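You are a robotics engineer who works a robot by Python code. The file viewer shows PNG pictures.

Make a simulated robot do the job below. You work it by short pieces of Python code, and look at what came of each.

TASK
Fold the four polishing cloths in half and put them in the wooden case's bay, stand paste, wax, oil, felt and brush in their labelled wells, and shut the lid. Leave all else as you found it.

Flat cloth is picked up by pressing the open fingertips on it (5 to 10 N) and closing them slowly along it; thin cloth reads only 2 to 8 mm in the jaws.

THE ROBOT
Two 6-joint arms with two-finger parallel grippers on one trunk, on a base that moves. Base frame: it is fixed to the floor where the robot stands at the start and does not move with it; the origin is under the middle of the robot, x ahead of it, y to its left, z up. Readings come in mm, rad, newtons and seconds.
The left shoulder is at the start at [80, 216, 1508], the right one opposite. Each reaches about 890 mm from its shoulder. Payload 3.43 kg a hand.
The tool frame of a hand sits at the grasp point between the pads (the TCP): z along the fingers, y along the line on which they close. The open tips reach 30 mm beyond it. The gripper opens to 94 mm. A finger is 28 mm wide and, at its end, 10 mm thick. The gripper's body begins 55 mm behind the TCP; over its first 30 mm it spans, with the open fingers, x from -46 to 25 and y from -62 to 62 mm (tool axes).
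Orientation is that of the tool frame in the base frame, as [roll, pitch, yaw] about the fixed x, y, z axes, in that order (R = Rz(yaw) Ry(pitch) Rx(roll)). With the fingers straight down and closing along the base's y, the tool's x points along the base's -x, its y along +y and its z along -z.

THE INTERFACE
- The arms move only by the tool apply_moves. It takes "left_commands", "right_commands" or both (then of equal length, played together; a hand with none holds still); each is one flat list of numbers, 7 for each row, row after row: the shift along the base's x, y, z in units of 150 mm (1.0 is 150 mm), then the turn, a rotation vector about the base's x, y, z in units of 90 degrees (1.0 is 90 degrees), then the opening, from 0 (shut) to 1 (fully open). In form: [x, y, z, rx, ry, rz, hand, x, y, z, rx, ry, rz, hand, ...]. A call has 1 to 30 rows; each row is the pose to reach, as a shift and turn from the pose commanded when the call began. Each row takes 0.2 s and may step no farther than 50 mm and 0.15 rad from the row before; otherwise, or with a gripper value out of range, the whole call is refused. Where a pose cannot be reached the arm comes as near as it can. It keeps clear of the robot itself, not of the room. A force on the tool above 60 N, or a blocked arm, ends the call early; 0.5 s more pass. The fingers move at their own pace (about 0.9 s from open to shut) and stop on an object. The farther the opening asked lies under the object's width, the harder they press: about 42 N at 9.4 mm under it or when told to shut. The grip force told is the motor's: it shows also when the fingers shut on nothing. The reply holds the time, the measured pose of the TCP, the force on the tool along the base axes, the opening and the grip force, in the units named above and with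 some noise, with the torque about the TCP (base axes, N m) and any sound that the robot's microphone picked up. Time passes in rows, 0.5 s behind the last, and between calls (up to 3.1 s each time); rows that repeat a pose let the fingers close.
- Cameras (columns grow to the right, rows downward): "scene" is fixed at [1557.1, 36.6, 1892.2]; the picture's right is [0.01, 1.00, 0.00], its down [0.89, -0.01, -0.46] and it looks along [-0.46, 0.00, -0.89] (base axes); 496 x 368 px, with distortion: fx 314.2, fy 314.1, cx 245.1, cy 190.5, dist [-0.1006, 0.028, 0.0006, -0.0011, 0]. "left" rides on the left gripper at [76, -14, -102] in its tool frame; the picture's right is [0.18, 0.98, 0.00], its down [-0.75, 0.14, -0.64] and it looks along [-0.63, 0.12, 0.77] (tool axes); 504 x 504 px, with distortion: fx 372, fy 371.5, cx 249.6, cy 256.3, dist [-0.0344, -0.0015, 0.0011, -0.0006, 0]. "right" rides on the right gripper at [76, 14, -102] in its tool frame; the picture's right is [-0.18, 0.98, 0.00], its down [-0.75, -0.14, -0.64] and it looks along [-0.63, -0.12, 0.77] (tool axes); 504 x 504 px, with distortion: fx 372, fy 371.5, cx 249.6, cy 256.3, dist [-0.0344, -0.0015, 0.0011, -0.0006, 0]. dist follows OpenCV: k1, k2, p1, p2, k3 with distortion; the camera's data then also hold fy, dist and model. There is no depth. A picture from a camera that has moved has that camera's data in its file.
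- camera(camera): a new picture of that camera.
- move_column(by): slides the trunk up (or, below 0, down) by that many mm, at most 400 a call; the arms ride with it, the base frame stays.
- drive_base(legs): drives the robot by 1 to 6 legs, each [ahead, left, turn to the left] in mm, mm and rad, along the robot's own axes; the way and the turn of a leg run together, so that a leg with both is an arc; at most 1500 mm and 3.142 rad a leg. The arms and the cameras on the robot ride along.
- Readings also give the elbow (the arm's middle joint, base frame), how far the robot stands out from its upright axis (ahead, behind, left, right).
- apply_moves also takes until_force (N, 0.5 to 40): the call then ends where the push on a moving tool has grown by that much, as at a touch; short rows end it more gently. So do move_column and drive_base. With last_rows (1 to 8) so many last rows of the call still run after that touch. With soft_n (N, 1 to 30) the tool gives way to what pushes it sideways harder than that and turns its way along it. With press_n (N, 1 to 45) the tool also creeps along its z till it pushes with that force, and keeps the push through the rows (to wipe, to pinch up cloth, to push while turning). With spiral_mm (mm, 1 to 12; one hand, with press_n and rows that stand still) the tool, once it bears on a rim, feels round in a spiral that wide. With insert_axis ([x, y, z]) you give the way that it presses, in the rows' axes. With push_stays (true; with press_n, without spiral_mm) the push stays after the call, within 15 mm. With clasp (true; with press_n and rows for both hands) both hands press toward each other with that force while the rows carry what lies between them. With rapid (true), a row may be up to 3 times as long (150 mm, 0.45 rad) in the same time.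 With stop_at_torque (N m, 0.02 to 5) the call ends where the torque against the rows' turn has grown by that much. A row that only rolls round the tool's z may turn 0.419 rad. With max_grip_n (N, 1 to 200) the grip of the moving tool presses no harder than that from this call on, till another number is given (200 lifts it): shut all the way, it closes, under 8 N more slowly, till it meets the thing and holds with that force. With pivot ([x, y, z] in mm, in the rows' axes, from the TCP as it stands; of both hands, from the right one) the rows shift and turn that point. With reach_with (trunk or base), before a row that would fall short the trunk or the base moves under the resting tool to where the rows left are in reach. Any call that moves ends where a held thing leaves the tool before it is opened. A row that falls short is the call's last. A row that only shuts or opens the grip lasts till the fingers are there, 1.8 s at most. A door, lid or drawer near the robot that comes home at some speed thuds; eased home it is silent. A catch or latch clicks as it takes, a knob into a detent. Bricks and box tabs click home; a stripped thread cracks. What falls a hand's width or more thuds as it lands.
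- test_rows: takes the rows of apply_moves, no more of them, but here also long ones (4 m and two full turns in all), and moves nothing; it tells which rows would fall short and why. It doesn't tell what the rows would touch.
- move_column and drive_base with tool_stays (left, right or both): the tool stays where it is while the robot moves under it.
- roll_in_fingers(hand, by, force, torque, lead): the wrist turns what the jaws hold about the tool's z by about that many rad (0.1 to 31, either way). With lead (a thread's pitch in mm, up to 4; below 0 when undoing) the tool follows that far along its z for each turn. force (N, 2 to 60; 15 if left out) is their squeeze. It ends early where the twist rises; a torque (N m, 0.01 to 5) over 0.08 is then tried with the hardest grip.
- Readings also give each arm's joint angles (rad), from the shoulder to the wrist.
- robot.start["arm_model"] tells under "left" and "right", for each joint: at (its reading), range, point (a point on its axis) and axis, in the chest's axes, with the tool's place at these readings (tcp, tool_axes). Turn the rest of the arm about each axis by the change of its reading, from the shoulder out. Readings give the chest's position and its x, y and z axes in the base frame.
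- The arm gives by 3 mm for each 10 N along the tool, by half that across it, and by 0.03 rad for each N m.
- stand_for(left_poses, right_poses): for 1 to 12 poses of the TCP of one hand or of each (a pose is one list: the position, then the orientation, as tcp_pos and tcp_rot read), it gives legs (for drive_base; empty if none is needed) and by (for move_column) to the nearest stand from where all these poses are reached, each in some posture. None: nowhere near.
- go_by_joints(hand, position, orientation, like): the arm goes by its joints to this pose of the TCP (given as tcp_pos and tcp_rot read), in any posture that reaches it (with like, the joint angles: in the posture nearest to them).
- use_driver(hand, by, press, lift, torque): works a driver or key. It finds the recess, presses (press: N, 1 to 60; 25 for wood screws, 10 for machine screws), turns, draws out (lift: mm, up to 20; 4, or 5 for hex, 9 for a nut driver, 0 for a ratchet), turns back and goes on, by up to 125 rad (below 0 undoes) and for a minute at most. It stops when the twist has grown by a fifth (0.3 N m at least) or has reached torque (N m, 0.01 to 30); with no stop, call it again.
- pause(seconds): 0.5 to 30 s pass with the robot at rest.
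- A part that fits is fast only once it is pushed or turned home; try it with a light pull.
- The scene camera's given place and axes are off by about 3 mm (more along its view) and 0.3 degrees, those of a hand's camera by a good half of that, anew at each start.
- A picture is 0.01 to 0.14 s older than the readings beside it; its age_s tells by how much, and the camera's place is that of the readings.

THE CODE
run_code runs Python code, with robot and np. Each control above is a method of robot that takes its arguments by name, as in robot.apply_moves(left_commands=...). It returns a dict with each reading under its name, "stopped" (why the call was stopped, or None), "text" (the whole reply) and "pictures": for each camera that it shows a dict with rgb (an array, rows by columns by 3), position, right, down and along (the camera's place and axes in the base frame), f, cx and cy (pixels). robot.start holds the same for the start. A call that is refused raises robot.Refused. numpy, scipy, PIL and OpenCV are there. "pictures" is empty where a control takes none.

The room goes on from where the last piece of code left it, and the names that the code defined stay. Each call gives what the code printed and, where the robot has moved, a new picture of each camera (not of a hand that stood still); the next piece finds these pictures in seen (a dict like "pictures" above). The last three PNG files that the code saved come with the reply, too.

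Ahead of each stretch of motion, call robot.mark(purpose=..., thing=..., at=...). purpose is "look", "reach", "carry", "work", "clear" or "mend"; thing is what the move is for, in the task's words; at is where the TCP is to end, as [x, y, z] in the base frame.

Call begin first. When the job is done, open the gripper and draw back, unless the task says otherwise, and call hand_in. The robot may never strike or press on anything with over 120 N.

Request:
begin()

```text
The code runs in /workdir/runs/start0.
time_s: 0.0
left_tcp_pos: [529.1, 229.9, 1065.8]
left_tcp_rot: [3.141, 0.0, 3.141]
left_wrist_force: [0.0, 0.0, 0.0]
left_torque: [0.0, 0.0, 0.0]
left_gripper_width: 93.9
left_finger_force: 0.0
left_joint angles: [0.031, 0.307, 0.0, 1.691, 0.0, -1.998, -0.031]
left_elbow: [225.0, 220.0, 1173.0]
right_tcp_pos: [632.8, -152.9, 1066.0]
right_tcp_rot: [3.142, 0.0, 3.142]
right_wrist_force: [0.0, 0.0, 0.0]
right_torque: [0.0, 0.0, 0.0]
right_gripper_width: 93.9
right_finger_force: 0.0
right_joint angles: [-0.113, 0.613, 0.0, 1.197, 0.0, -1.81, 0.113]
right_elbow: [317.0, -189.0, 1232.0]
trunk travel left (down, up): [-839.0, 1.0]
robot x, y, heading: [-2.0, 2.7, -0.004]
stands out: [680.0, 330.0, 300.0, 300.0]
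chest position: [0.4, 0.0, 1507.4]
chest axes: [[1.0, 0.0, -0.0003], [0.0, 1.0, 0.0], [0.0003, 0.0, 1.0]]
at 0 s; pictures: scene, right, left
```

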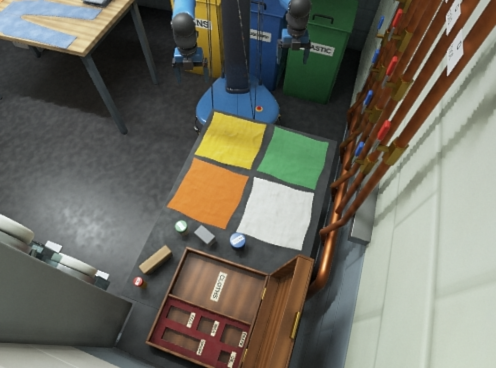

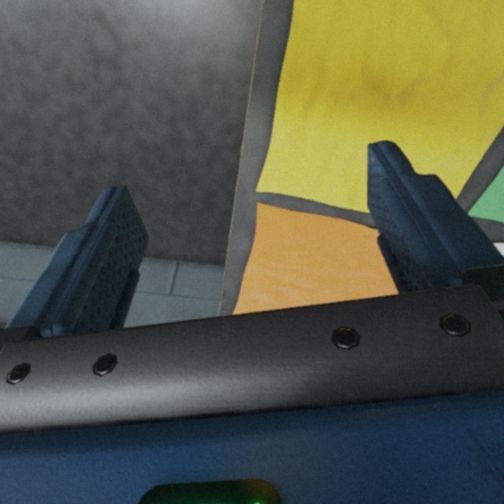

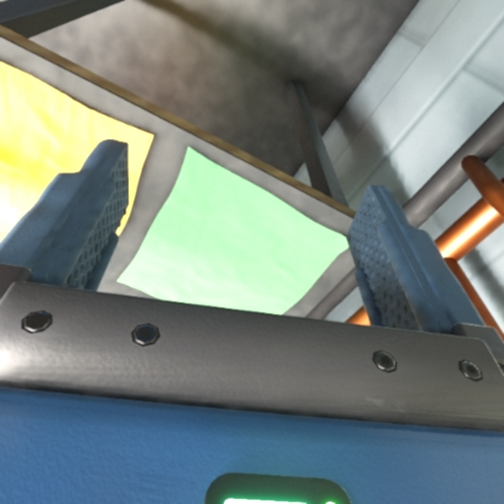

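```python
import numpy as np, cv2, json
from PIL import Image
print(robot.start.keys())
for k,v in robot.start.items():
    if k not in('pictures','text'): print(k, v)
P=robot.start['pictures']
for k,v in P.items():
    print(k,{a:b for a,b in v.items() if a!='rgb'})
im=P['scene']['rgb']
Image.fromarray(im).resize((496*3,368*3),Image.LANCZOS).save('s.png')
Image.fromarray(im[200:368,110:330]).resize((220*6,168*6),Image.LANCZOS).save('s2.png')
```

```text
dict_keys(['stopped', 'text', 'time_s', 'left_tcp_pos', 'left_tcp_rot', 'left_wrist_force', 'left_torque', 'left_gripper_width', 'left_finger_force', 'left_joint angles', 'left_elbow', 'right_tcp_pos', 'right_tcp_rot', 'right_wrist_force', 'right_torque', 'right_gripper_width', 'right_finger_force', 'right_joint angles', 'right_elbow', 'trunk travel left (down, up)', 'robot x, y, heading', 'stands out', 'chest position', 'chest axes', 'pictures', 'arm_model'])
stopped None
time_s 0.0
left_tcp_pos [529.1, 229.9, 1065.8]
left_tcp_rot [3.141, 0.0, 3.141]
left_wrist_force [0.0, 0.0, 0.0]
left_torque [0.0, 0.0, 0.0]
left_gripper_width 93.9
left_finger_force 0.0
left_joint angles [0.031, 0.307, 0.0, 1.691, 0.0, -1.998, -0.031]
left_elbow [225.0, 220.0, 1173.0]
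right_tcp_pos [632.8, -152.9, 1066.0]
right_tcp_rot [3.142, 0.0, 3.142]
right_wrist_force [0.0, 0.0, 0.0]
right_torque [0.0, 0.0, 0.0]
right_gripper_width 93.9
right_finger_force 0.0
right_joint angles [-0.113, 0.613, 0.0, 1.197, 0.0, -1.81, 0.113]
right_elbow [317.0, -189.0, 1232.0]
trunk travel left (down, up) [-839.0, 1.0]
robot x, y, heading [-2.0, 2.7, -0.004]
stands out [680.0, 330.0, 300.0, 300.0]
chest position [0.4, 0.0, 1507.4]
chest axes [[1.0, 0.0, -0.0003], [0.0, 1.0, 0.0], [0.0003, 0.0, 1.0]]
arm_model {'left': {'at': [0.03159, 0.30683, 0.0, 1.69122, -0.00017, -1.9984, -0.03142], 'range': [[-1.8675, 1.8675], [-1.15192, 2.16421], [0.0, 0.0], [0.03491, 2.56563], [-2.86234, 2.86234], [-2.00713, 2.00713], [-3.00197, 3.00197]], 'point': [[79.6, 215.6, 102.1], [79.6, 215.6, 0.2], [112.4, 216.6, -103.4], [224.4, 220.2, -334.0], [332.1, 223.6, -325.6], [528.5, 229.8, -236.0], [528.5, 229.8, -306.0]], 'axis': [[-0.0003, 0.0, 1.0], [0.0316, -0.9995, 0.0], [0.0, 0.0, 0.0], [0.0316, -0.9995, 0.0], [-0.9095, -0.0287, -0.4147], [0.0317, -0.9995, -0.0002], [0.0001, -0.0002, 1.0]], 'slides': [False, False, False, False, False, False, False], 'tcp': [528.5, 229.8, -441.0], 'tool_axes': [[-1.0, -0.0002, 0.0001], [-0.0002, 1.0, 0.0002], [-0.0001, 0.0002, -1.0]]}, 'right': {'at': [-0.1131, 0.61244, 0.0, 1.19712, -0.00017, -1.80903, 0.11292], 'range': [[-1.8675, 1.8675], [-1.15192, 2.16421], [0.0, 0.0], [0.03491, 2.56563], [-2.86234, 2.86234], [-2.00713, 2.00713], [-3.00197, 3.00197]], 'point': [[79.6, -215.7, 102.1], [79.6, -215.7, 0.2], [141.7, -208.6, -88.7], [316.8, -188.7, -275.0], [423.6, -176.6, -286.9], [632.0, -152.9, -235.8], [632.1, -152.9, -305.8]], 'axis': [[0.0003, 0.0, -1.0], [0.1129, -0.9936, 0.0], [0.0, 0.0, 0.0], [0.1129, -0.9936, 0.0], [0.9654, 0.1097, 0.2367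], [0.1129, -0.9936, 0.0002], [0.0007, -0.0001, -1.0]], 'slides': [False, False, False, False, False, False, False], 'tcp': [632.2, -152.9, -440.8], 'tool_axes': [[-1.0, -0.0001, -0.0007], [-0.0001, 1.0, -0.0001], [0.0007, -0.0001, -1.0]]}}
scene {'position': array([1557.1,   36.6, 1892.2]), 'right': array([0.0077, 1.    , 0.    ]), 'down': array([ 0.8876, -0.0069, -0.4605]), 'along': array([-0.4605,  0.0036, -0.8877]), 'f': 314.2, 'cx': 245.1, 'cy': 190.5, 'fy': 314.1, 'dist': array([-0.1006,  0.028 ,  0.0006, -0.0011,  0.    ]), 'model': 'radial', 'age_s': 0.036}
right {'position': array([ 556.1, -138.1, 1168.5]), 'right': array([1.831e-01, 9.831e-01, 9.000e-04]), 'down': array([ 0.753 , -0.1409,  0.6428]), 'along': array([ 0.632 , -0.117 , -0.7661]), 'f': 372.0, 'cx': 249.6, 'cy': 256.3, 'fy': 371.5, 'dist': array([-0.0344, -0.0015,  0.0011, -0.0006,  0.    ]), 'model': 'radial', 'age_s': 0.042}
left {'position': array([ 453.6,  215.5, 1168.4]), 'right': array([-1.850e-01,  9.828e-01,  9.000e-04]), 'down': array([0.7532, 0.1412, 0.6424]), 'along': array([ 0.6312,  0.1196, -0.7664]), 'f': 372.0, 'cx': 249.6, 'cy': 256.3, 'fy': 371.5, 'dist': array([-0.0344, -0.0015,  0.0011, -0.0006,  0.    ]), 'model': 'radial', 'age_s': 0.035}
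at 0 s; pictures: s.png, s2.png
```

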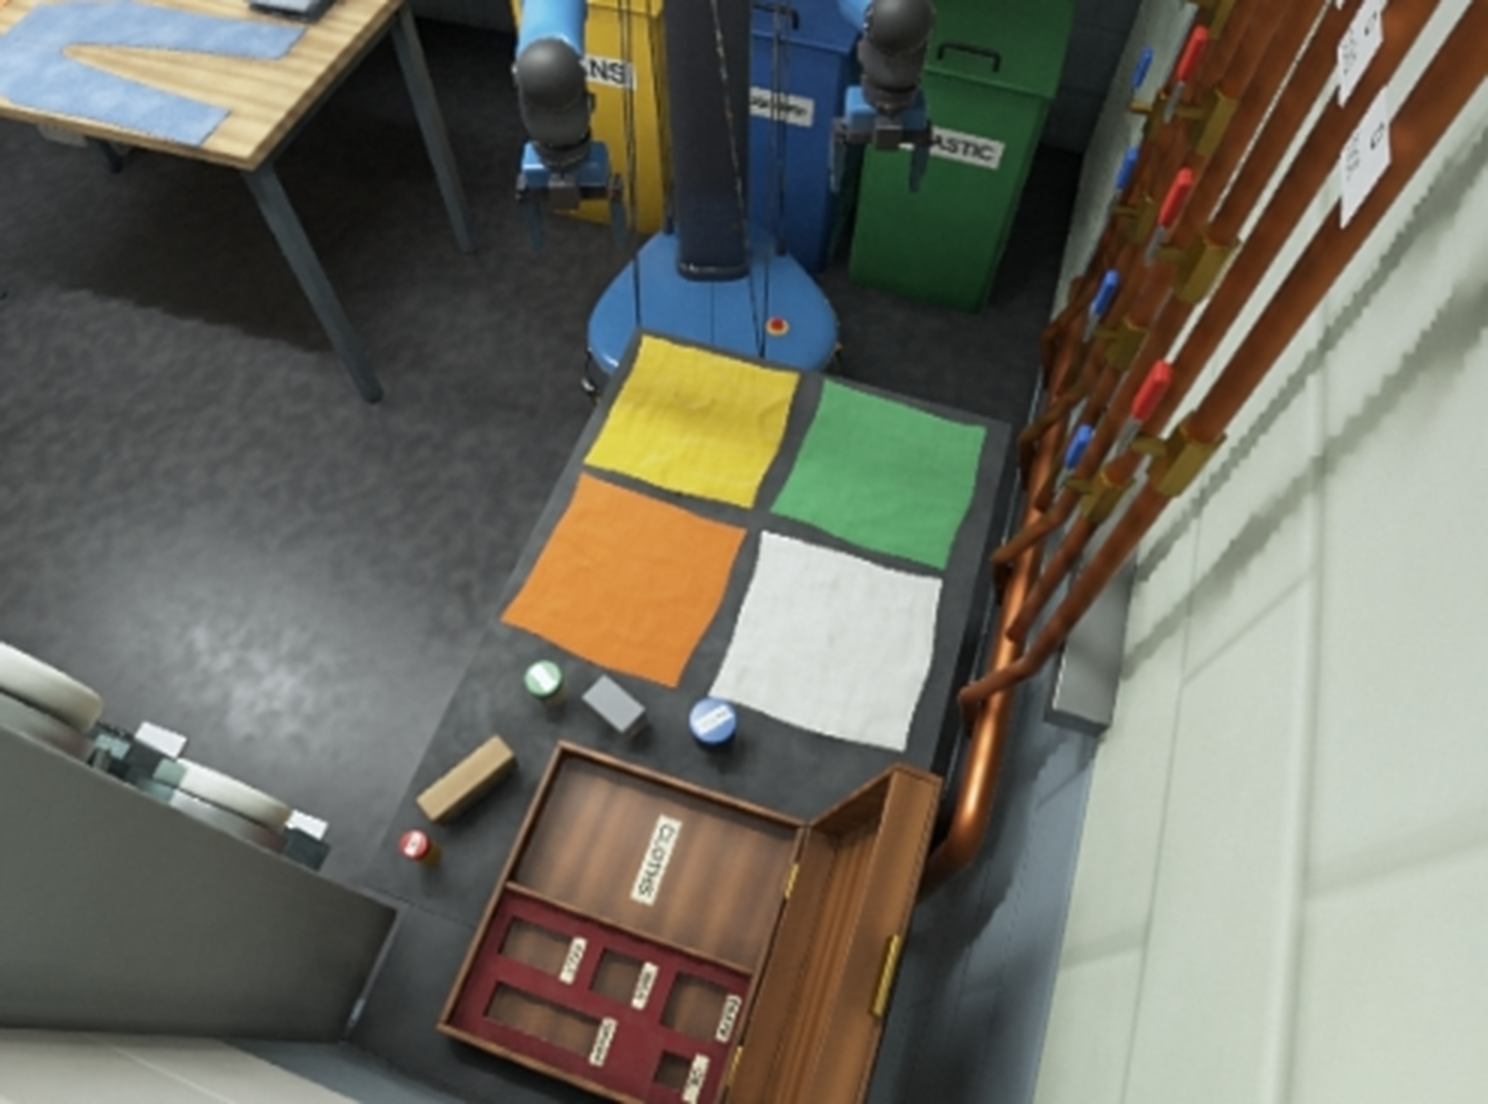

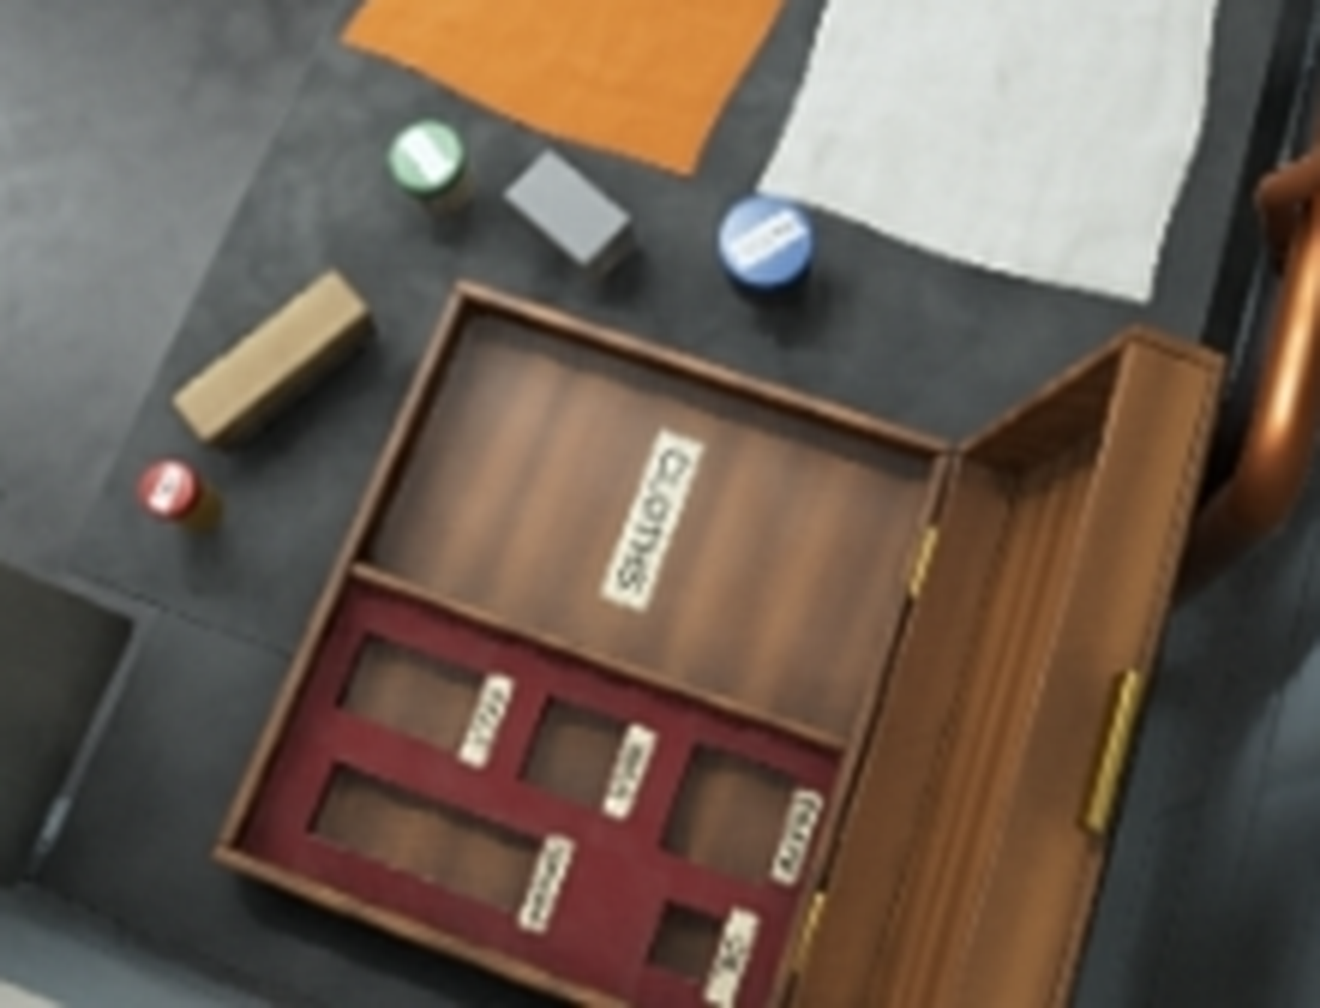

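```python
def ray(c,u,v):
    K=np.array([[c['f'],0,c['cx']],[0,c.get('fy',c['f']),c['cy']],[0,0,1.]])
    p=cv2.undistortPointsIter(np.array([[[u,v]]],float),K,np.array(c['dist'],float),None,None,(cv2.TERM_CRITERIA_COUNT|cv2.TERM_CRITERIA_EPS,50,1e-9))[0,0]
    d=p[0]*np.array(c['right'])+p[1]*np.array(c['down'])+np.array(c['along'])
    return np.array(c['position'],float),d/np.linalg.norm(d)
def onz(c,u,v,z):
    o,d=ray(c,u,v); return o+d*(z-o[2])/d[2]
def proj(c,P):
    P=np.atleast_2d(np.array(P,float))-np.array(c['position'])
    X=np.stack([P@np.array(c['right']),P@np.array(c['down']),P@np.array(c['along'])],1)
    x=X[:,0]/X[:,2];y=X[:,1]/X[:,2];k1,k2,p1,p2,k3=c['dist'];r2=x*x+y*y
    f=1+k1*r2+k2*r2*r2+k3*r2**3
    xd=x*f+2*p1*x*y+p2*(r2+2*x*x);yd=y*f+p1*(r2+2*y*y)+2*p2*x*y
    return np.stack([c['f']*xd+c['cx'],c.get('fy',c['f'])*yd+c['cy']],1)
def tri(obs):
    A=np.zeros((3,3));b=np.zeros(3);R=[]
    for c,u,v in obs:
        o,d=ray(c,u,v);M=np.eye(3)-np.outer(d,d);A+=M;b+=M@o;R.append((o,d))
    p=np.linalg.solve(A,b)
    return p,[round(float(np.linalg.norm(np.cross(p-o,d))),1) for o,d in R]
np.set_printoptions(precision=1,suppress=True,linewidth=150)
S0=P['scene'];L0=P['left'];R0=P['right']
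def s3(u,v): return ((u+.5)/3-.5,(v+.5)/3-.5)
print(tri([(S0,*s3(823,378)),(L0,188,147)]))
print(tri([(S0,*s3(987,427)),(L0,347,237)]))
print(tri([(S0,*s3(771,510)),(L0,117,282)]))
print(tri([(S0,*s3(799,374)),(L0,154,134)]))
print(tri([(S0,*s3(585,463)),(R0,257,191)]))
print(tri([(S0,*s3(584,476)),(R0,257,203)]))
```

```text
(array([639.4, 177.5, 763.2]), [1.8, 1.8])
(array([731.3, 410.1, 761. ]), [5.4, 5.4])
(array([873.7,  90.7, 763.7]), [0.2, 0.2])
(array([631.2, 140. , 763. ]), [0.5, 0.5])
(array([ 789.9, -173.9,  760.4]), [2.1, 2.1])
(array([ 809.6, -175.9,  756.2]), [0.8, 0.8])
at 0 s; pictures: none, as the robot has not moved
```

```python
def ortho(c,z,x0,x1,y0,y1,s=1.0,grid=100,img=None):
    # picture: up = +x, left = +y
    xs=np.arange(x1,x0,-1/s);ys=np.arange(y1,y0,-1/s)
    X,Y=np.meshgrid(xs,ys,indexing='ij')
    uv=proj(c,np.stack([X.ravel(),Y.ravel(),np.full(X.size,z)],1)).reshape(*X.shape,2).astype(np.float32)
    o=cv2.remap(c['rgb'] if img is None else img,uv[...,0],uv[...,1],cv2.INTER_CUBIC)
    o=np.ascontiguousarray(o)
    if grid:
        for x in np.arange(np.ceil(x0/grid)*grid,x1,grid):
            r=int((x1-x)*s);cv2.line(o,(0,r),(o.shape[1],r),(0,255,255),1);cv2.putText(o,str(int(x)),(2,r-2),0,.45,(255,255,255),1)
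        for y in np.arange(np.ceil(y0/grid)*grid,y1,grid):
            r=int((y1-y)*s);cv2.line(o,(r,0),(r,o.shape[0]),(0,255,255),1);cv2.putText(o,str(int(y)),(r+2,12),0,.45,(255,255,255),1)
    return o
Image.fromarray(ortho(S0,760,400,1750,-700,700,1.0)).save('o.png')
Image.fromarray(ortho(S0,0,-900,2000,-1700,1200,0.4,grid=250)).save('o2.png')
```

```text
at 0 s; pictures: o.png, o2.png
```

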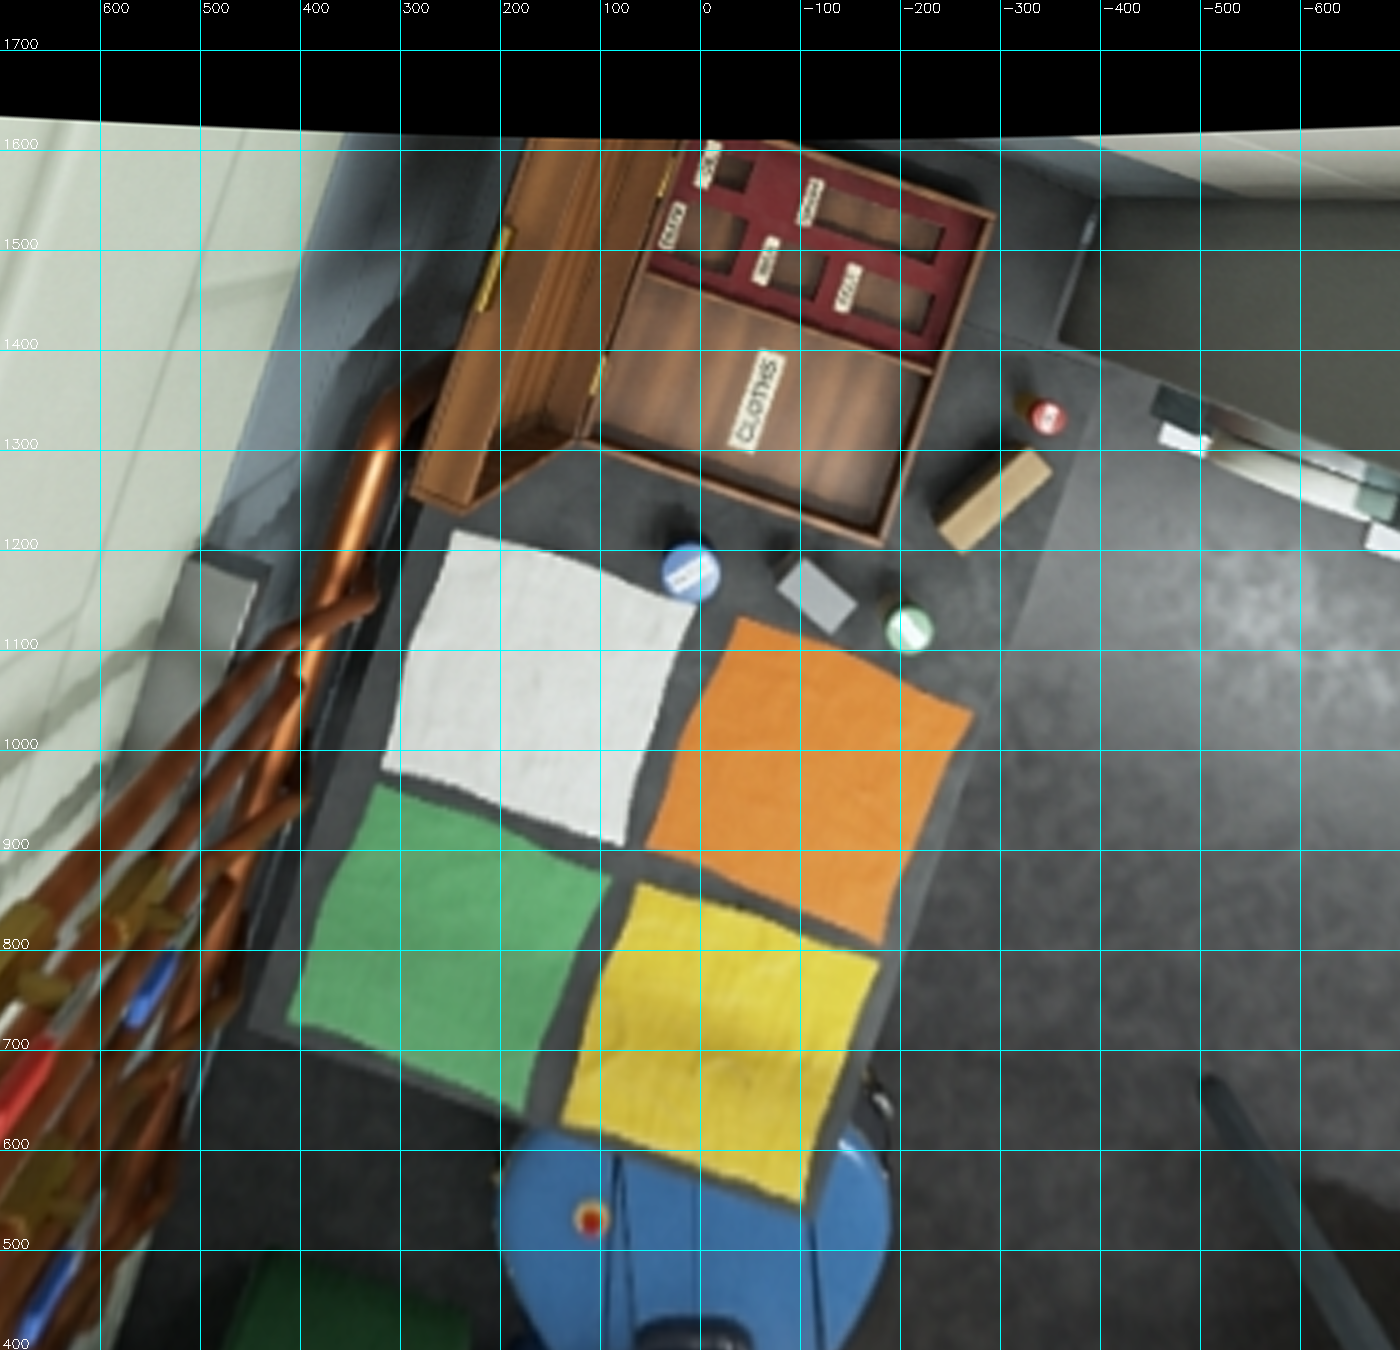

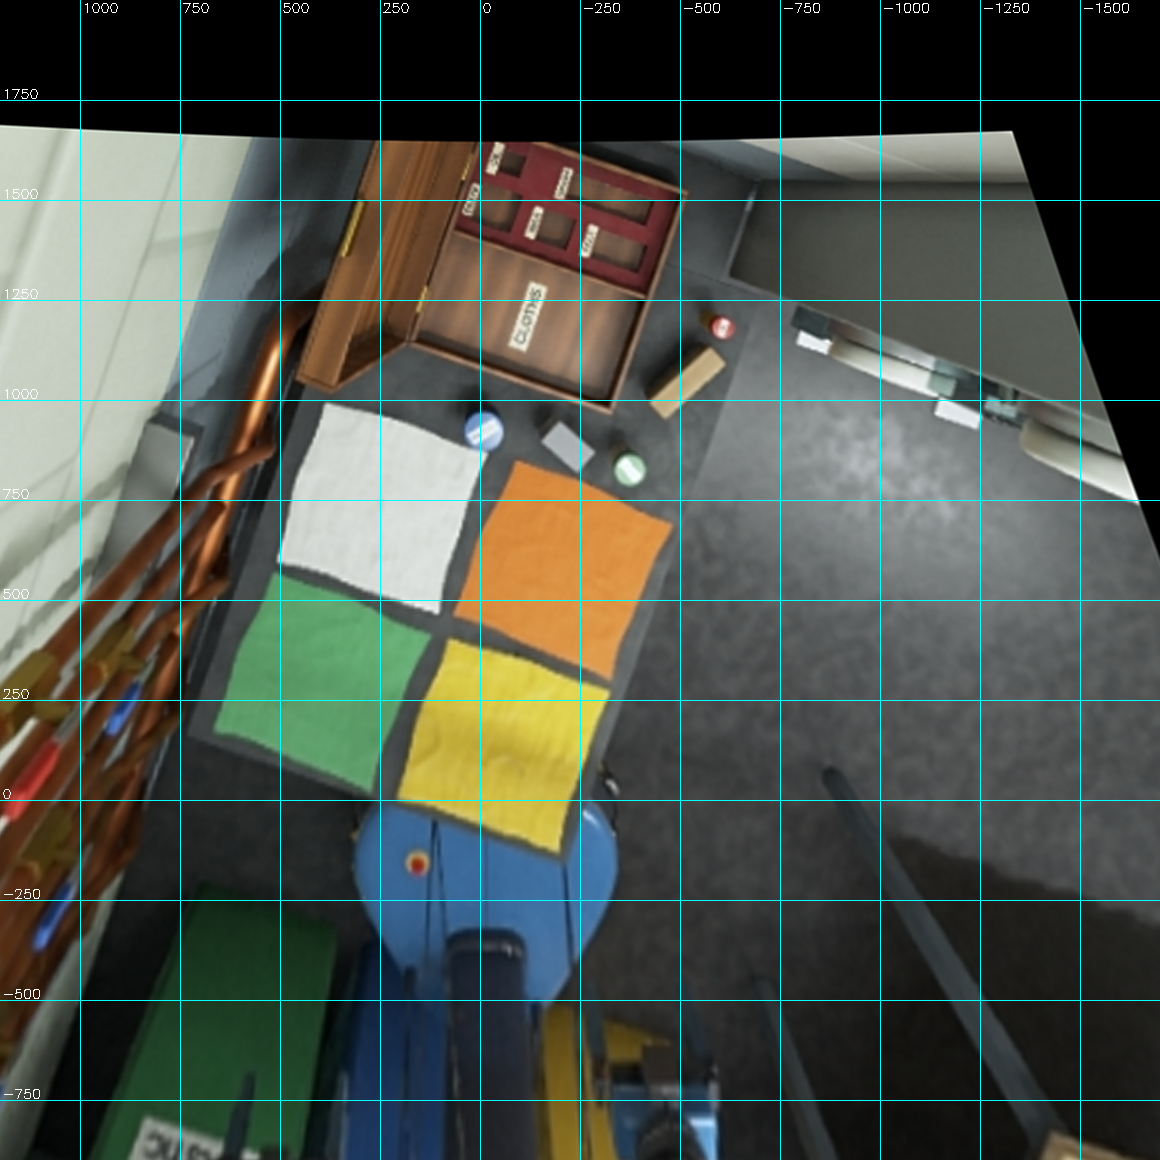

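```python
def avg(cam,n=6):
    cs=[robot.camera(camera=cam)['pictures'][cam] for _ in range(n)]
    c=dict(cs[-1]);c['rgb']=np.clip(np.mean([k['rgb'].astype(float) for k in cs],0),0,255).astype(np.uint8);return c
S1=avg('scene',10)
TH=np.radians(-18.7);T0=np.array([528.,-108.,0]);U=np.array([np.cos(TH),np.sin(TH),0]);V=np.array([-np.sin(TH),np.cos(TH),0]);Z=np.array([0,0,1.])
RT=np.stack([U,V,Z],1)
def W(p): return T0+np.asarray(p,float)@RT.T
def Tt(p): return (np.asarray(p,float)-T0)@RT
def orthoT(c,z,u0,u1,v0,v1,s=1.0,grid=100,gamma=1.0):
    # picture: right = +u, up = +v
    us=u0+np.arange(int((u1-u0)*s))/s;vs=v1-np.arange(int((v1-v0)*s))/s
    A,B=np.meshgrid(us,vs)
    Pw=W(np.stack([A.ravel(),B.ravel(),np.full(A.size,z)],1))
    uv=proj(c,Pw)
    d=Pw-c['position'];dz=d@c['along'];bad=dz<0.5*np.linalg.norm(d,axis=1);uv[bad]=-100
    uv=uv.reshape(*A.shape,2).astype(np.float32)
    o=cv2.remap(c['rgb'],uv[...,0],uv[...,1],cv2.INTER_CUBIC)
    if gamma!=1:o=(255*(o/255.)**gamma).astype(np.uint8)
    o=np.ascontiguousarray(o)
    if grid:
        g=o.copy()
        for x in np.arange(np.ceil(u0/grid)*grid,u1,grid):
            r=int(round((x-u0)*s));cv2.line(g,(r,0),(r,o.shape[0]),(0,255,255),1)
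        for y in np.arange(np.ceil(v0/grid)*grid,v1,grid):
            r=int(round((v1-y)*s));cv2.line(g,(0,r),(o.shape[1],r),(0,255,255),1)
        o=cv2.addWeighted(o,.6,g,.4,0)
        for x in np.arange(np.ceil(u0/grid)*grid,u1,grid):
            cv2.putText(o,str(int(x)),(int((x-u0)*s)+2,12),0,.45,(255,255,255),1)
        for y in np.arange(np.ceil(v0/grid)*grid,v1,grid):
            cv2.putText(o,str(int(y)),(2,int((v1-y)*s)-2),0,.45,(255,255,255),1)
    return o
def sv(a,n): Image.fromarray(a).save(n)
sv(orthoT(S1,760,-100,1250,-250,750,1.1,gamma=.7),'o.png')
sv(orthoT(S1,0,-1400,1500,-1700,1000,.45,grid=250,gamma=.6),'o2.png')
g=(255*(S1['rgb']/255.)**.6).astype(np.uint8)
Image.fromarray(g[190:368,0:220]).resize((220*6,178*6),Image.LANCZOS).save('s2.png')
print(Tt([0,0,0]),Tt(S1['position']))
```

```text
[-534.8  -67.     0. ] [ 928.4  466.9 1892.2]
at 0 s; pictures: o.png, o2.png, s2.png
```

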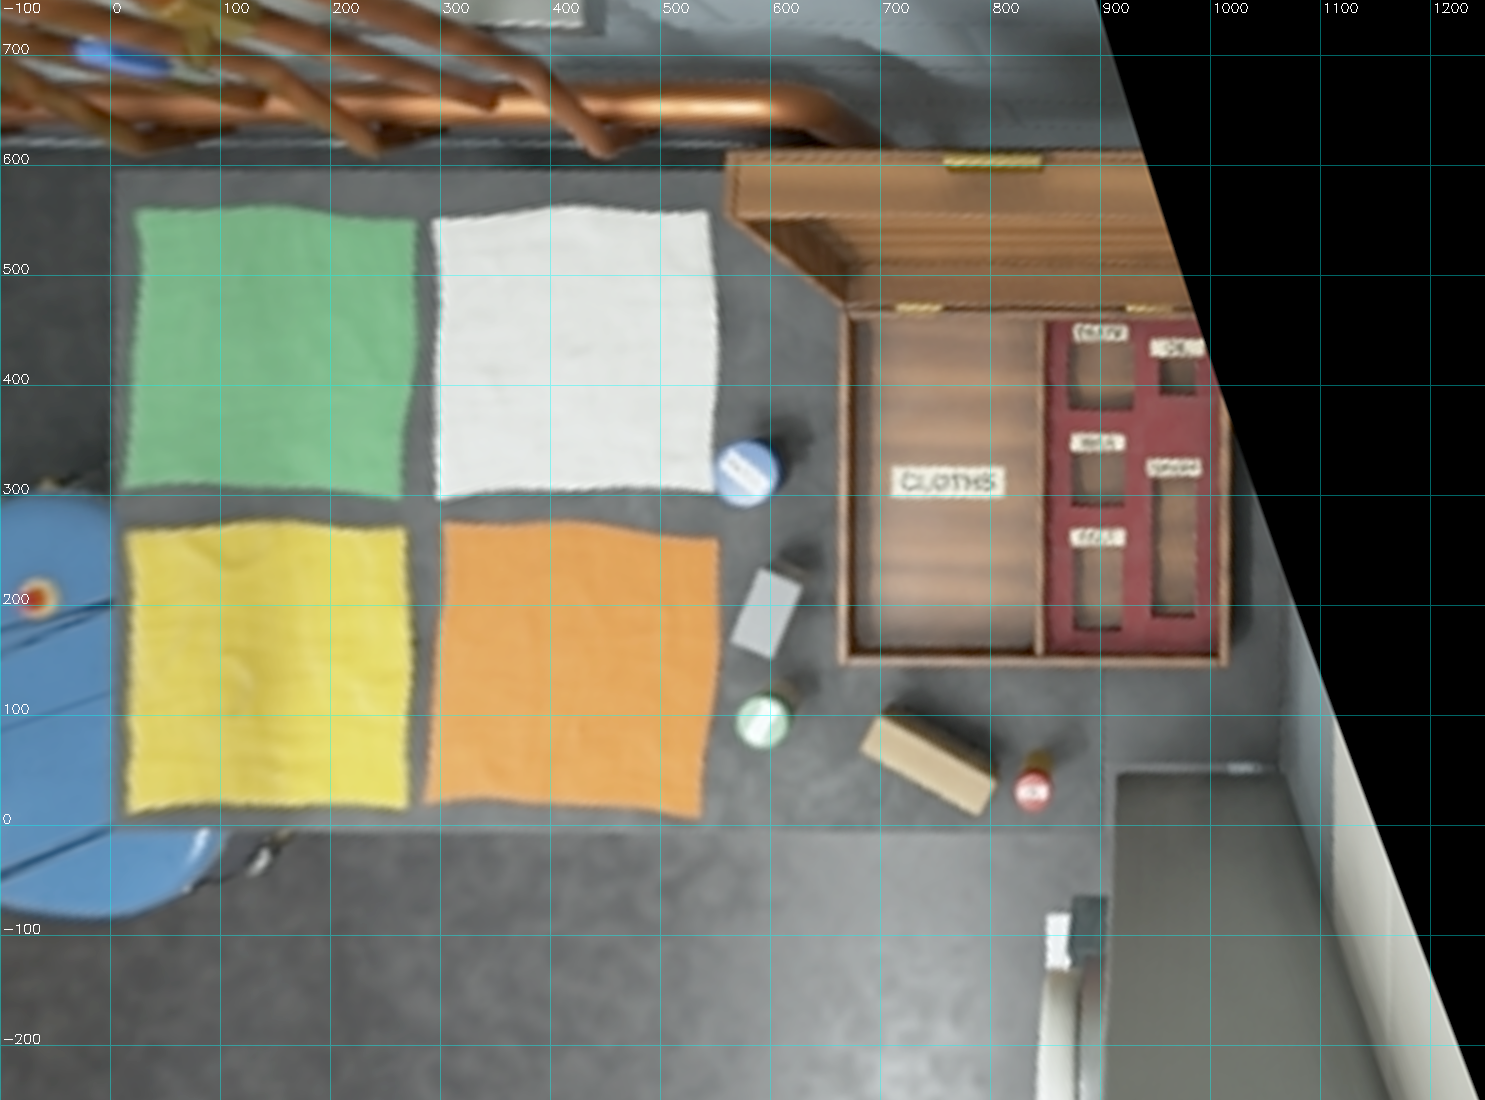

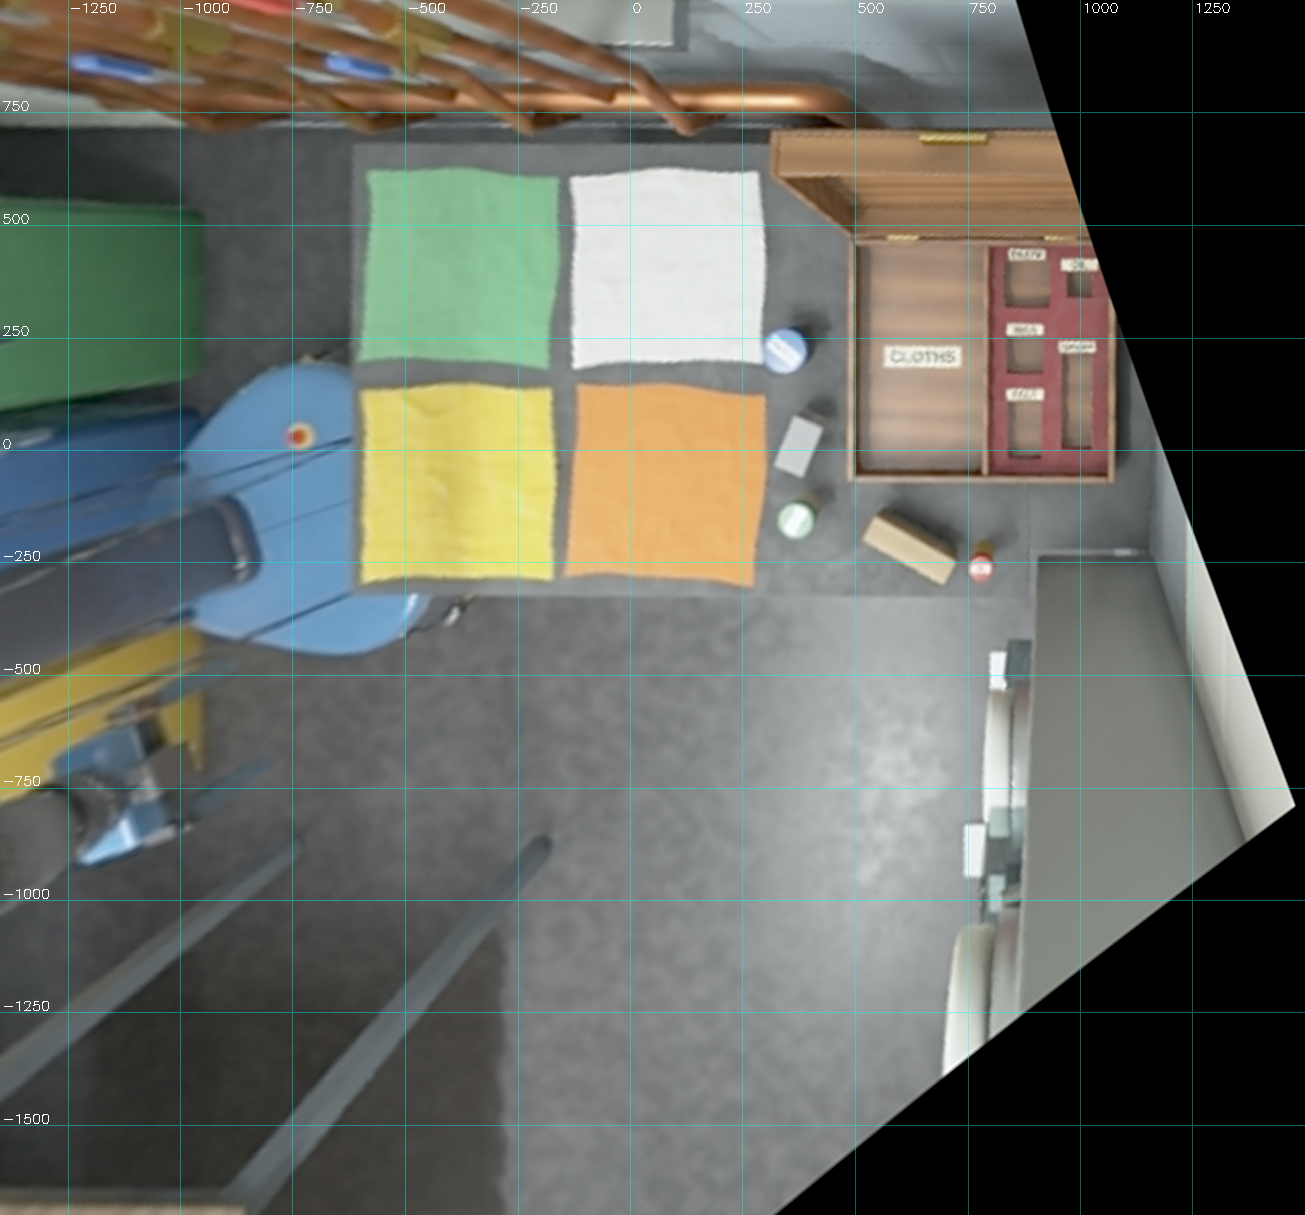

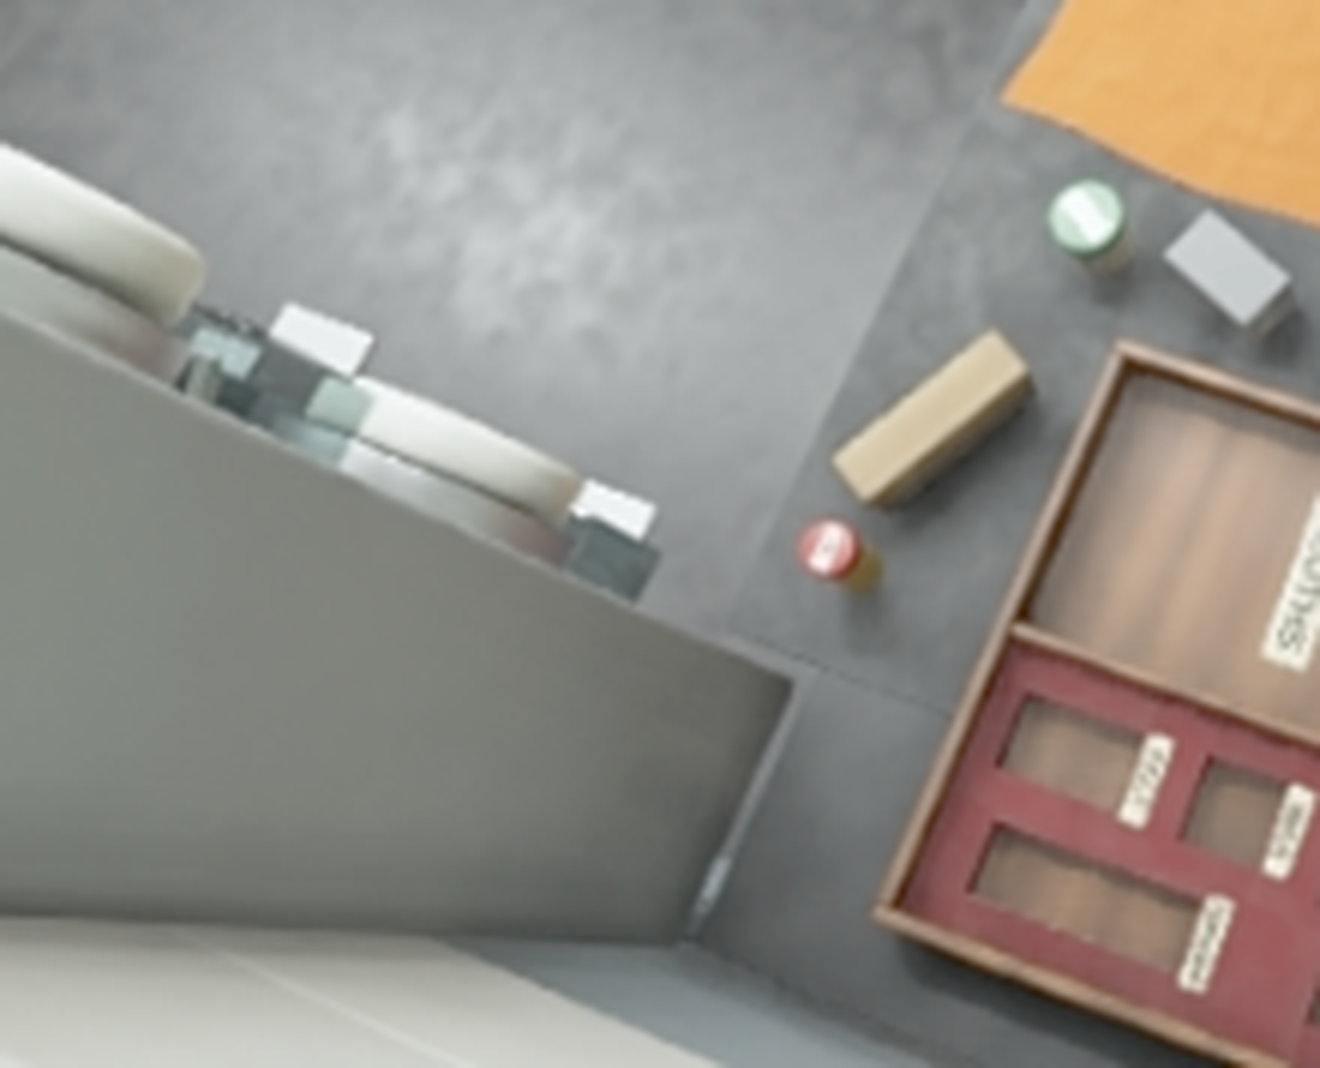

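```python
from scipy.spatial.transform import Rotation as Rot
from scipy.optimize import least_squares
AM=robot.start['arm_model']
def fk(side,q):
    m=AM[side];R=np.eye(3);t=np.zeros(3);pts=[]
    for i in range(7):
        p=np.array(m['point'][i]);a=np.array(m['axis'][i]);pts.append(R@p+t)
        if np.linalg.norm(a)<.5: continue
        Ri=Rot.from_rotvec(a/np.linalg.norm(a)*(q[i]-m['at'][i])).as_matrix()
        t=t+R@(p-Ri@p);R=R@Ri
    return R@np.array(m['tcp'])+t,R@np.array(m['tool_axes']).T,pts
IDX=[0,1,3,4,5,6]
def ik(side,p,R,q0=None):
    m=AM[side];q=np.array(m['at'] if q0 is None else q0,float)
    wc=p-R[:,2]*205;sh=np.array(m['point'][1]);sg=1 if side=='left' else -1
    if q0 is None:
        q[0]=sg*np.arctan2(wc[1]-sh[1],wc[0]-sh[0]);q[1]=.5;q[3]=1.2;q[5]=-1.6
        yaw=np.arctan2(-R[1,0],-R[0,0]);d=(yaw-sg*q[0]+np.pi)%(2*np.pi)-np.pi;q[6]=sg*d
    def f(x):
        qq=q.copy();qq[IDX]=x;P_,R_,_=fk(side,qq)
        return np.r_[P_-p,200*Rot.from_matrix(R_@R.T).as_rotvec()]
    r=least_squares(f,q[IDX],method='lm');q[IDX]=r.x
    rg=np.array(m['range']);mar=np.minimum(q-rg[:,0],rg[:,1]-q)[IDX]
    return q,np.linalg.norm(r.fun),mar
def Rz(a): return Rot.from_rotvec([0,0,a]).as_matrix()
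def toolR(xdeg,tilt=0):
    # in table axes: tool x heading xdeg, fingers down; tilt (deg) about the tool x
    a=np.radians(xdeg);x=np.array([np.cos(a),np.sin(a),0]);z=np.array([0,0,-1.]);R=np.stack([x,np.cross(z,x),z],1)
    return Rot.from_rotvec(x*np.radians(tilt)).as_matrix()@R
def ikT(side,pT,R_T,st,q0=None):
    u,v,h,H=st;Rb=Rz(np.radians(h));c=np.array([u,v,H])
    q,e,mar=ik(side,Rb.T@(np.array(pT,float)-c),Rb.T@R_T,q0)
    pts=[Rb@x+c for x in fk(side,q)[2]]
    return q,e,mar,pts
def show(tag,side,p,R,st):
    q,e,mar,pts=ikT(side,p,R,st)
    print(tag,side,np.array(p),'q',np.round(q[IDX],2).tolist(),'err %.1f'%e,'mar %.2f'%mar.min(),'elbow',pts[3].round(),'wrist',pts[5].round())
    return pts
print(toolR(0,20)[:,2],toolR(-90,20)[:,2])
for name,c,st in [('yellow',(143,146),(200,-330,90,1400)),('green',(148,432),(330,-90,100,1400)),('orange',(423,146),(423,-300,90,1400)),('white',(423,432),(423,-70,90,1400))]:
    for z,t in[(790,0),(970,20)]:
        show(name,'left',[c[0]-102,c[1],z],toolR(0,t),st);show(name,'right',[c[0]+102,c[1],z],toolR(0,t),st)
for st in[(450,-90,55,1400),(480,-80,65,1400)]:
  for u,z in[(815,970),(700,810)]:
    show('bay','left',[u,412,z],toolR(-90,20),st);show('bay','right',[u,208,z],toolR(-90,20),st)
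```

```text
[ 0.   0.3 -0.9] [ 0.3  0.  -0.9]
yellow left [ 41 146 790] q [-0.14, 0.13, 1.39, 0.0, -1.53, 1.71] err 0.0 mar 0.48 elbow [  -4. -166. 1046.] wrist [ 41. 146. 995.]
yellow right [245 146 790] q [-0.41, 0.23, 1.27, 0.0, -1.5, -1.16] err 0.0 mar 0.51 elbow [ 369. -142. 1055.] wrist [245. 146. 995.]
yellow left [ 41 146 970] q [-0.17, -0.0, 2.09, -0.06, -1.74, 1.72] err 0.0 mar 0.26 elbow [  -9. -214. 1038.] wrist [  41.   76. 1163.]
yellow right [245 146 970] q [-0.48, 0.1, 1.97, -0.16, -1.76, -1.14] err 0.0 mar 0.25 elbow [ 382. -187. 1043.] wrist [ 245.   76. 1163.]
green left [ 46 432 790] q [-0.05, 0.4, 1.01, 0.0, -1.41, 1.45] err 0.0 mar 0.60 elbow [  83.  127. 1082.] wrist [ 46. 432. 995.]
green right [250 432 790] q [-0.43, 0.44, 0.96, 0.0, -1.39, -0.97] err 0.0 mar 0.61 elbow [ 423.  180. 1087.] wrist [250. 432. 995.]
green left [ 46 432 970] q [-0.03, 0.22, 1.82, 0.05, -1.69, 1.44] err 0.0 mar 0.32 elbow [  88.   64. 1054.] wrist [  46.  362. 1163.]
green right [250 432 970] q [-0.52, 0.27, 1.74, -0.22, -1.73, -0.95] err 0.0 mar 0.27 elbow [ 443.  129. 1061.] wrist [ 250.  362. 1163.]
orange left [321 146 790] q [-0.3, 0.08, 1.45, 0.0, -1.54, 1.87] err 0.0 mar 0.47 elbow [ 227. -156. 1042.] wrist [321. 146. 995.]
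orange right [525 146 790] q [-0.3, 0.08, 1.45, 0.0, -1.54, -1.27] err 0.0 mar 0.47 elbow [ 619. -156. 1042.] wrist [525. 146. 995.]
orange left [321 146 970] q [-0.37, -0.04, 2.13, -0.12, -1.76, 1.89] err 0.0 mar 0.24 elbow [ 216. -198. 1037.] wrist [ 321.   76. 1163.]
orange right [525 146 970] q [-0.37, -0.04, 2.13, -0.13, -1.76, -1.25] err 0.0 mar 0.24 elbow [ 630. -198. 1037.] wrist [ 525.   76. 1163.]
white left [321 432 790] q [-0.26, 0.25, 1.24, 0.0, -1.49, 1.83] err 0.0 mar 0.52 elbow [ 240.  129. 1058.] wrist [321. 432. 995.]
white right [525 432 790] q [-0.26, 0.25, 1.24, 0.0, -1.49, -1.31] err 0.0 mar 0.52 elbow [ 606.  129. 1058.] wrist [525. 432. 995.]
white left [321 432 970] q [-0.31, 0.1, 1.97, -0.11, -1.73, 1.85] err 0.0 mar 0.27 elbow [ 230.   80. 1043.] wrist [ 321.  362. 1163.]
white right [525 432 970] q [-0.31, 0.1, 1.97, -0.11, -1.73, -1.29] err 0.0 mar 0.27 elbow [ 616.   80. 1043.] wrist [ 525.  362. 1163.]
bay left [815 412 970] q [-0.33, 0.53, 1.34, 0.2, -1.58, 0.97] err 0.0 mar 0.43 elbow [ 491.  226. 1105.] wrist [ 745.  412. 1163.]
bay right [815 208 970] q [-0.41, 0.08, 1.99, -0.37, -1.97, -0.37] err 0.0 mar 0.03 elbow [ 686.  -82. 1042.] wrist [ 745.  208. 1163.]
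bay left [700 412 810] q [-0.17, 0.25, 1.26, 0.26, -1.27, 0.74] err 0.0 mar 0.74 elbow [ 408.  189. 1059.] wrist [ 630.  412. 1003.]
bay right [700 208 810] q [-0.73, 0.01, 1.56, -0.35, -1.62, 0.11] err 0.0 mar 0.39 elbow [ 667. -107. 1038.] wrist [ 630.  208. 1003.]
bay left [815 412 970] q [-0.48, 0.56, 1.29, 0.21, -1.56, 0.94] err 0.0 mar 0.44 elbow [ 495.  219. 1112.] wrist [ 745.  412. 1163.]
bay right [815 208 970] q [-0.32, -0.06, 2.15, -0.39, -2.02, -0.3] err 0.0 mar -0.01 elbow [ 711.  -84. 1036.] wrist [ 745.  208. 1163.]
bay left [700 412 810] q [-0.32, 0.29, 1.2, 0.26, -1.26, 0.71] err 0.0 mar 0.75 elbow [ 414.  184. 1064.] wrist [ 630.  412. 1003.]
bay right [700 208 810] q [-0.69, -0.1, 1.69, -0.34, -1.67, 0.23] err 0.0 mar 0.34 elbow [ 709. -100. 1036.] wrist [ 630.  208. 1003.]
at 0 s; pictures: none, as the robot has not moved
```

```python
L1=avg('left',4)
Image.fromarray(L1['rgb'][:300]).resize((504*3,900),Image.LANCZOS).save('s.png')
for uv in[(296,84),(328,196)]:
    print(Tt(onz(L1,*uv,0)),Tt(onz(L1,*uv,700)))
print(Tt(onz(S1,*s3(247,162),750)),Tt(onz(S1,*s3(373,398),0)),Tt(onz(S1,*s3(400,0),750)))
print(Tt(onz(S1,*s3(985,305),0)),Tt(onz(S1,*s3(660,235),0)))
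```

```text
[ 28.1 556.    0. ] [-93.1 392.2 700. ]
[291.4 871.3   0. ] [ 12.5 518.6 700. ]
[-169.1 -856.   750. ] [-190.3 -877.4    0. ] [-720.6 -833.2  750. ]
[-988.4  542.9    0. ] [-957.  -381.5    0. ]
at 0 s; pictures: s.png
```

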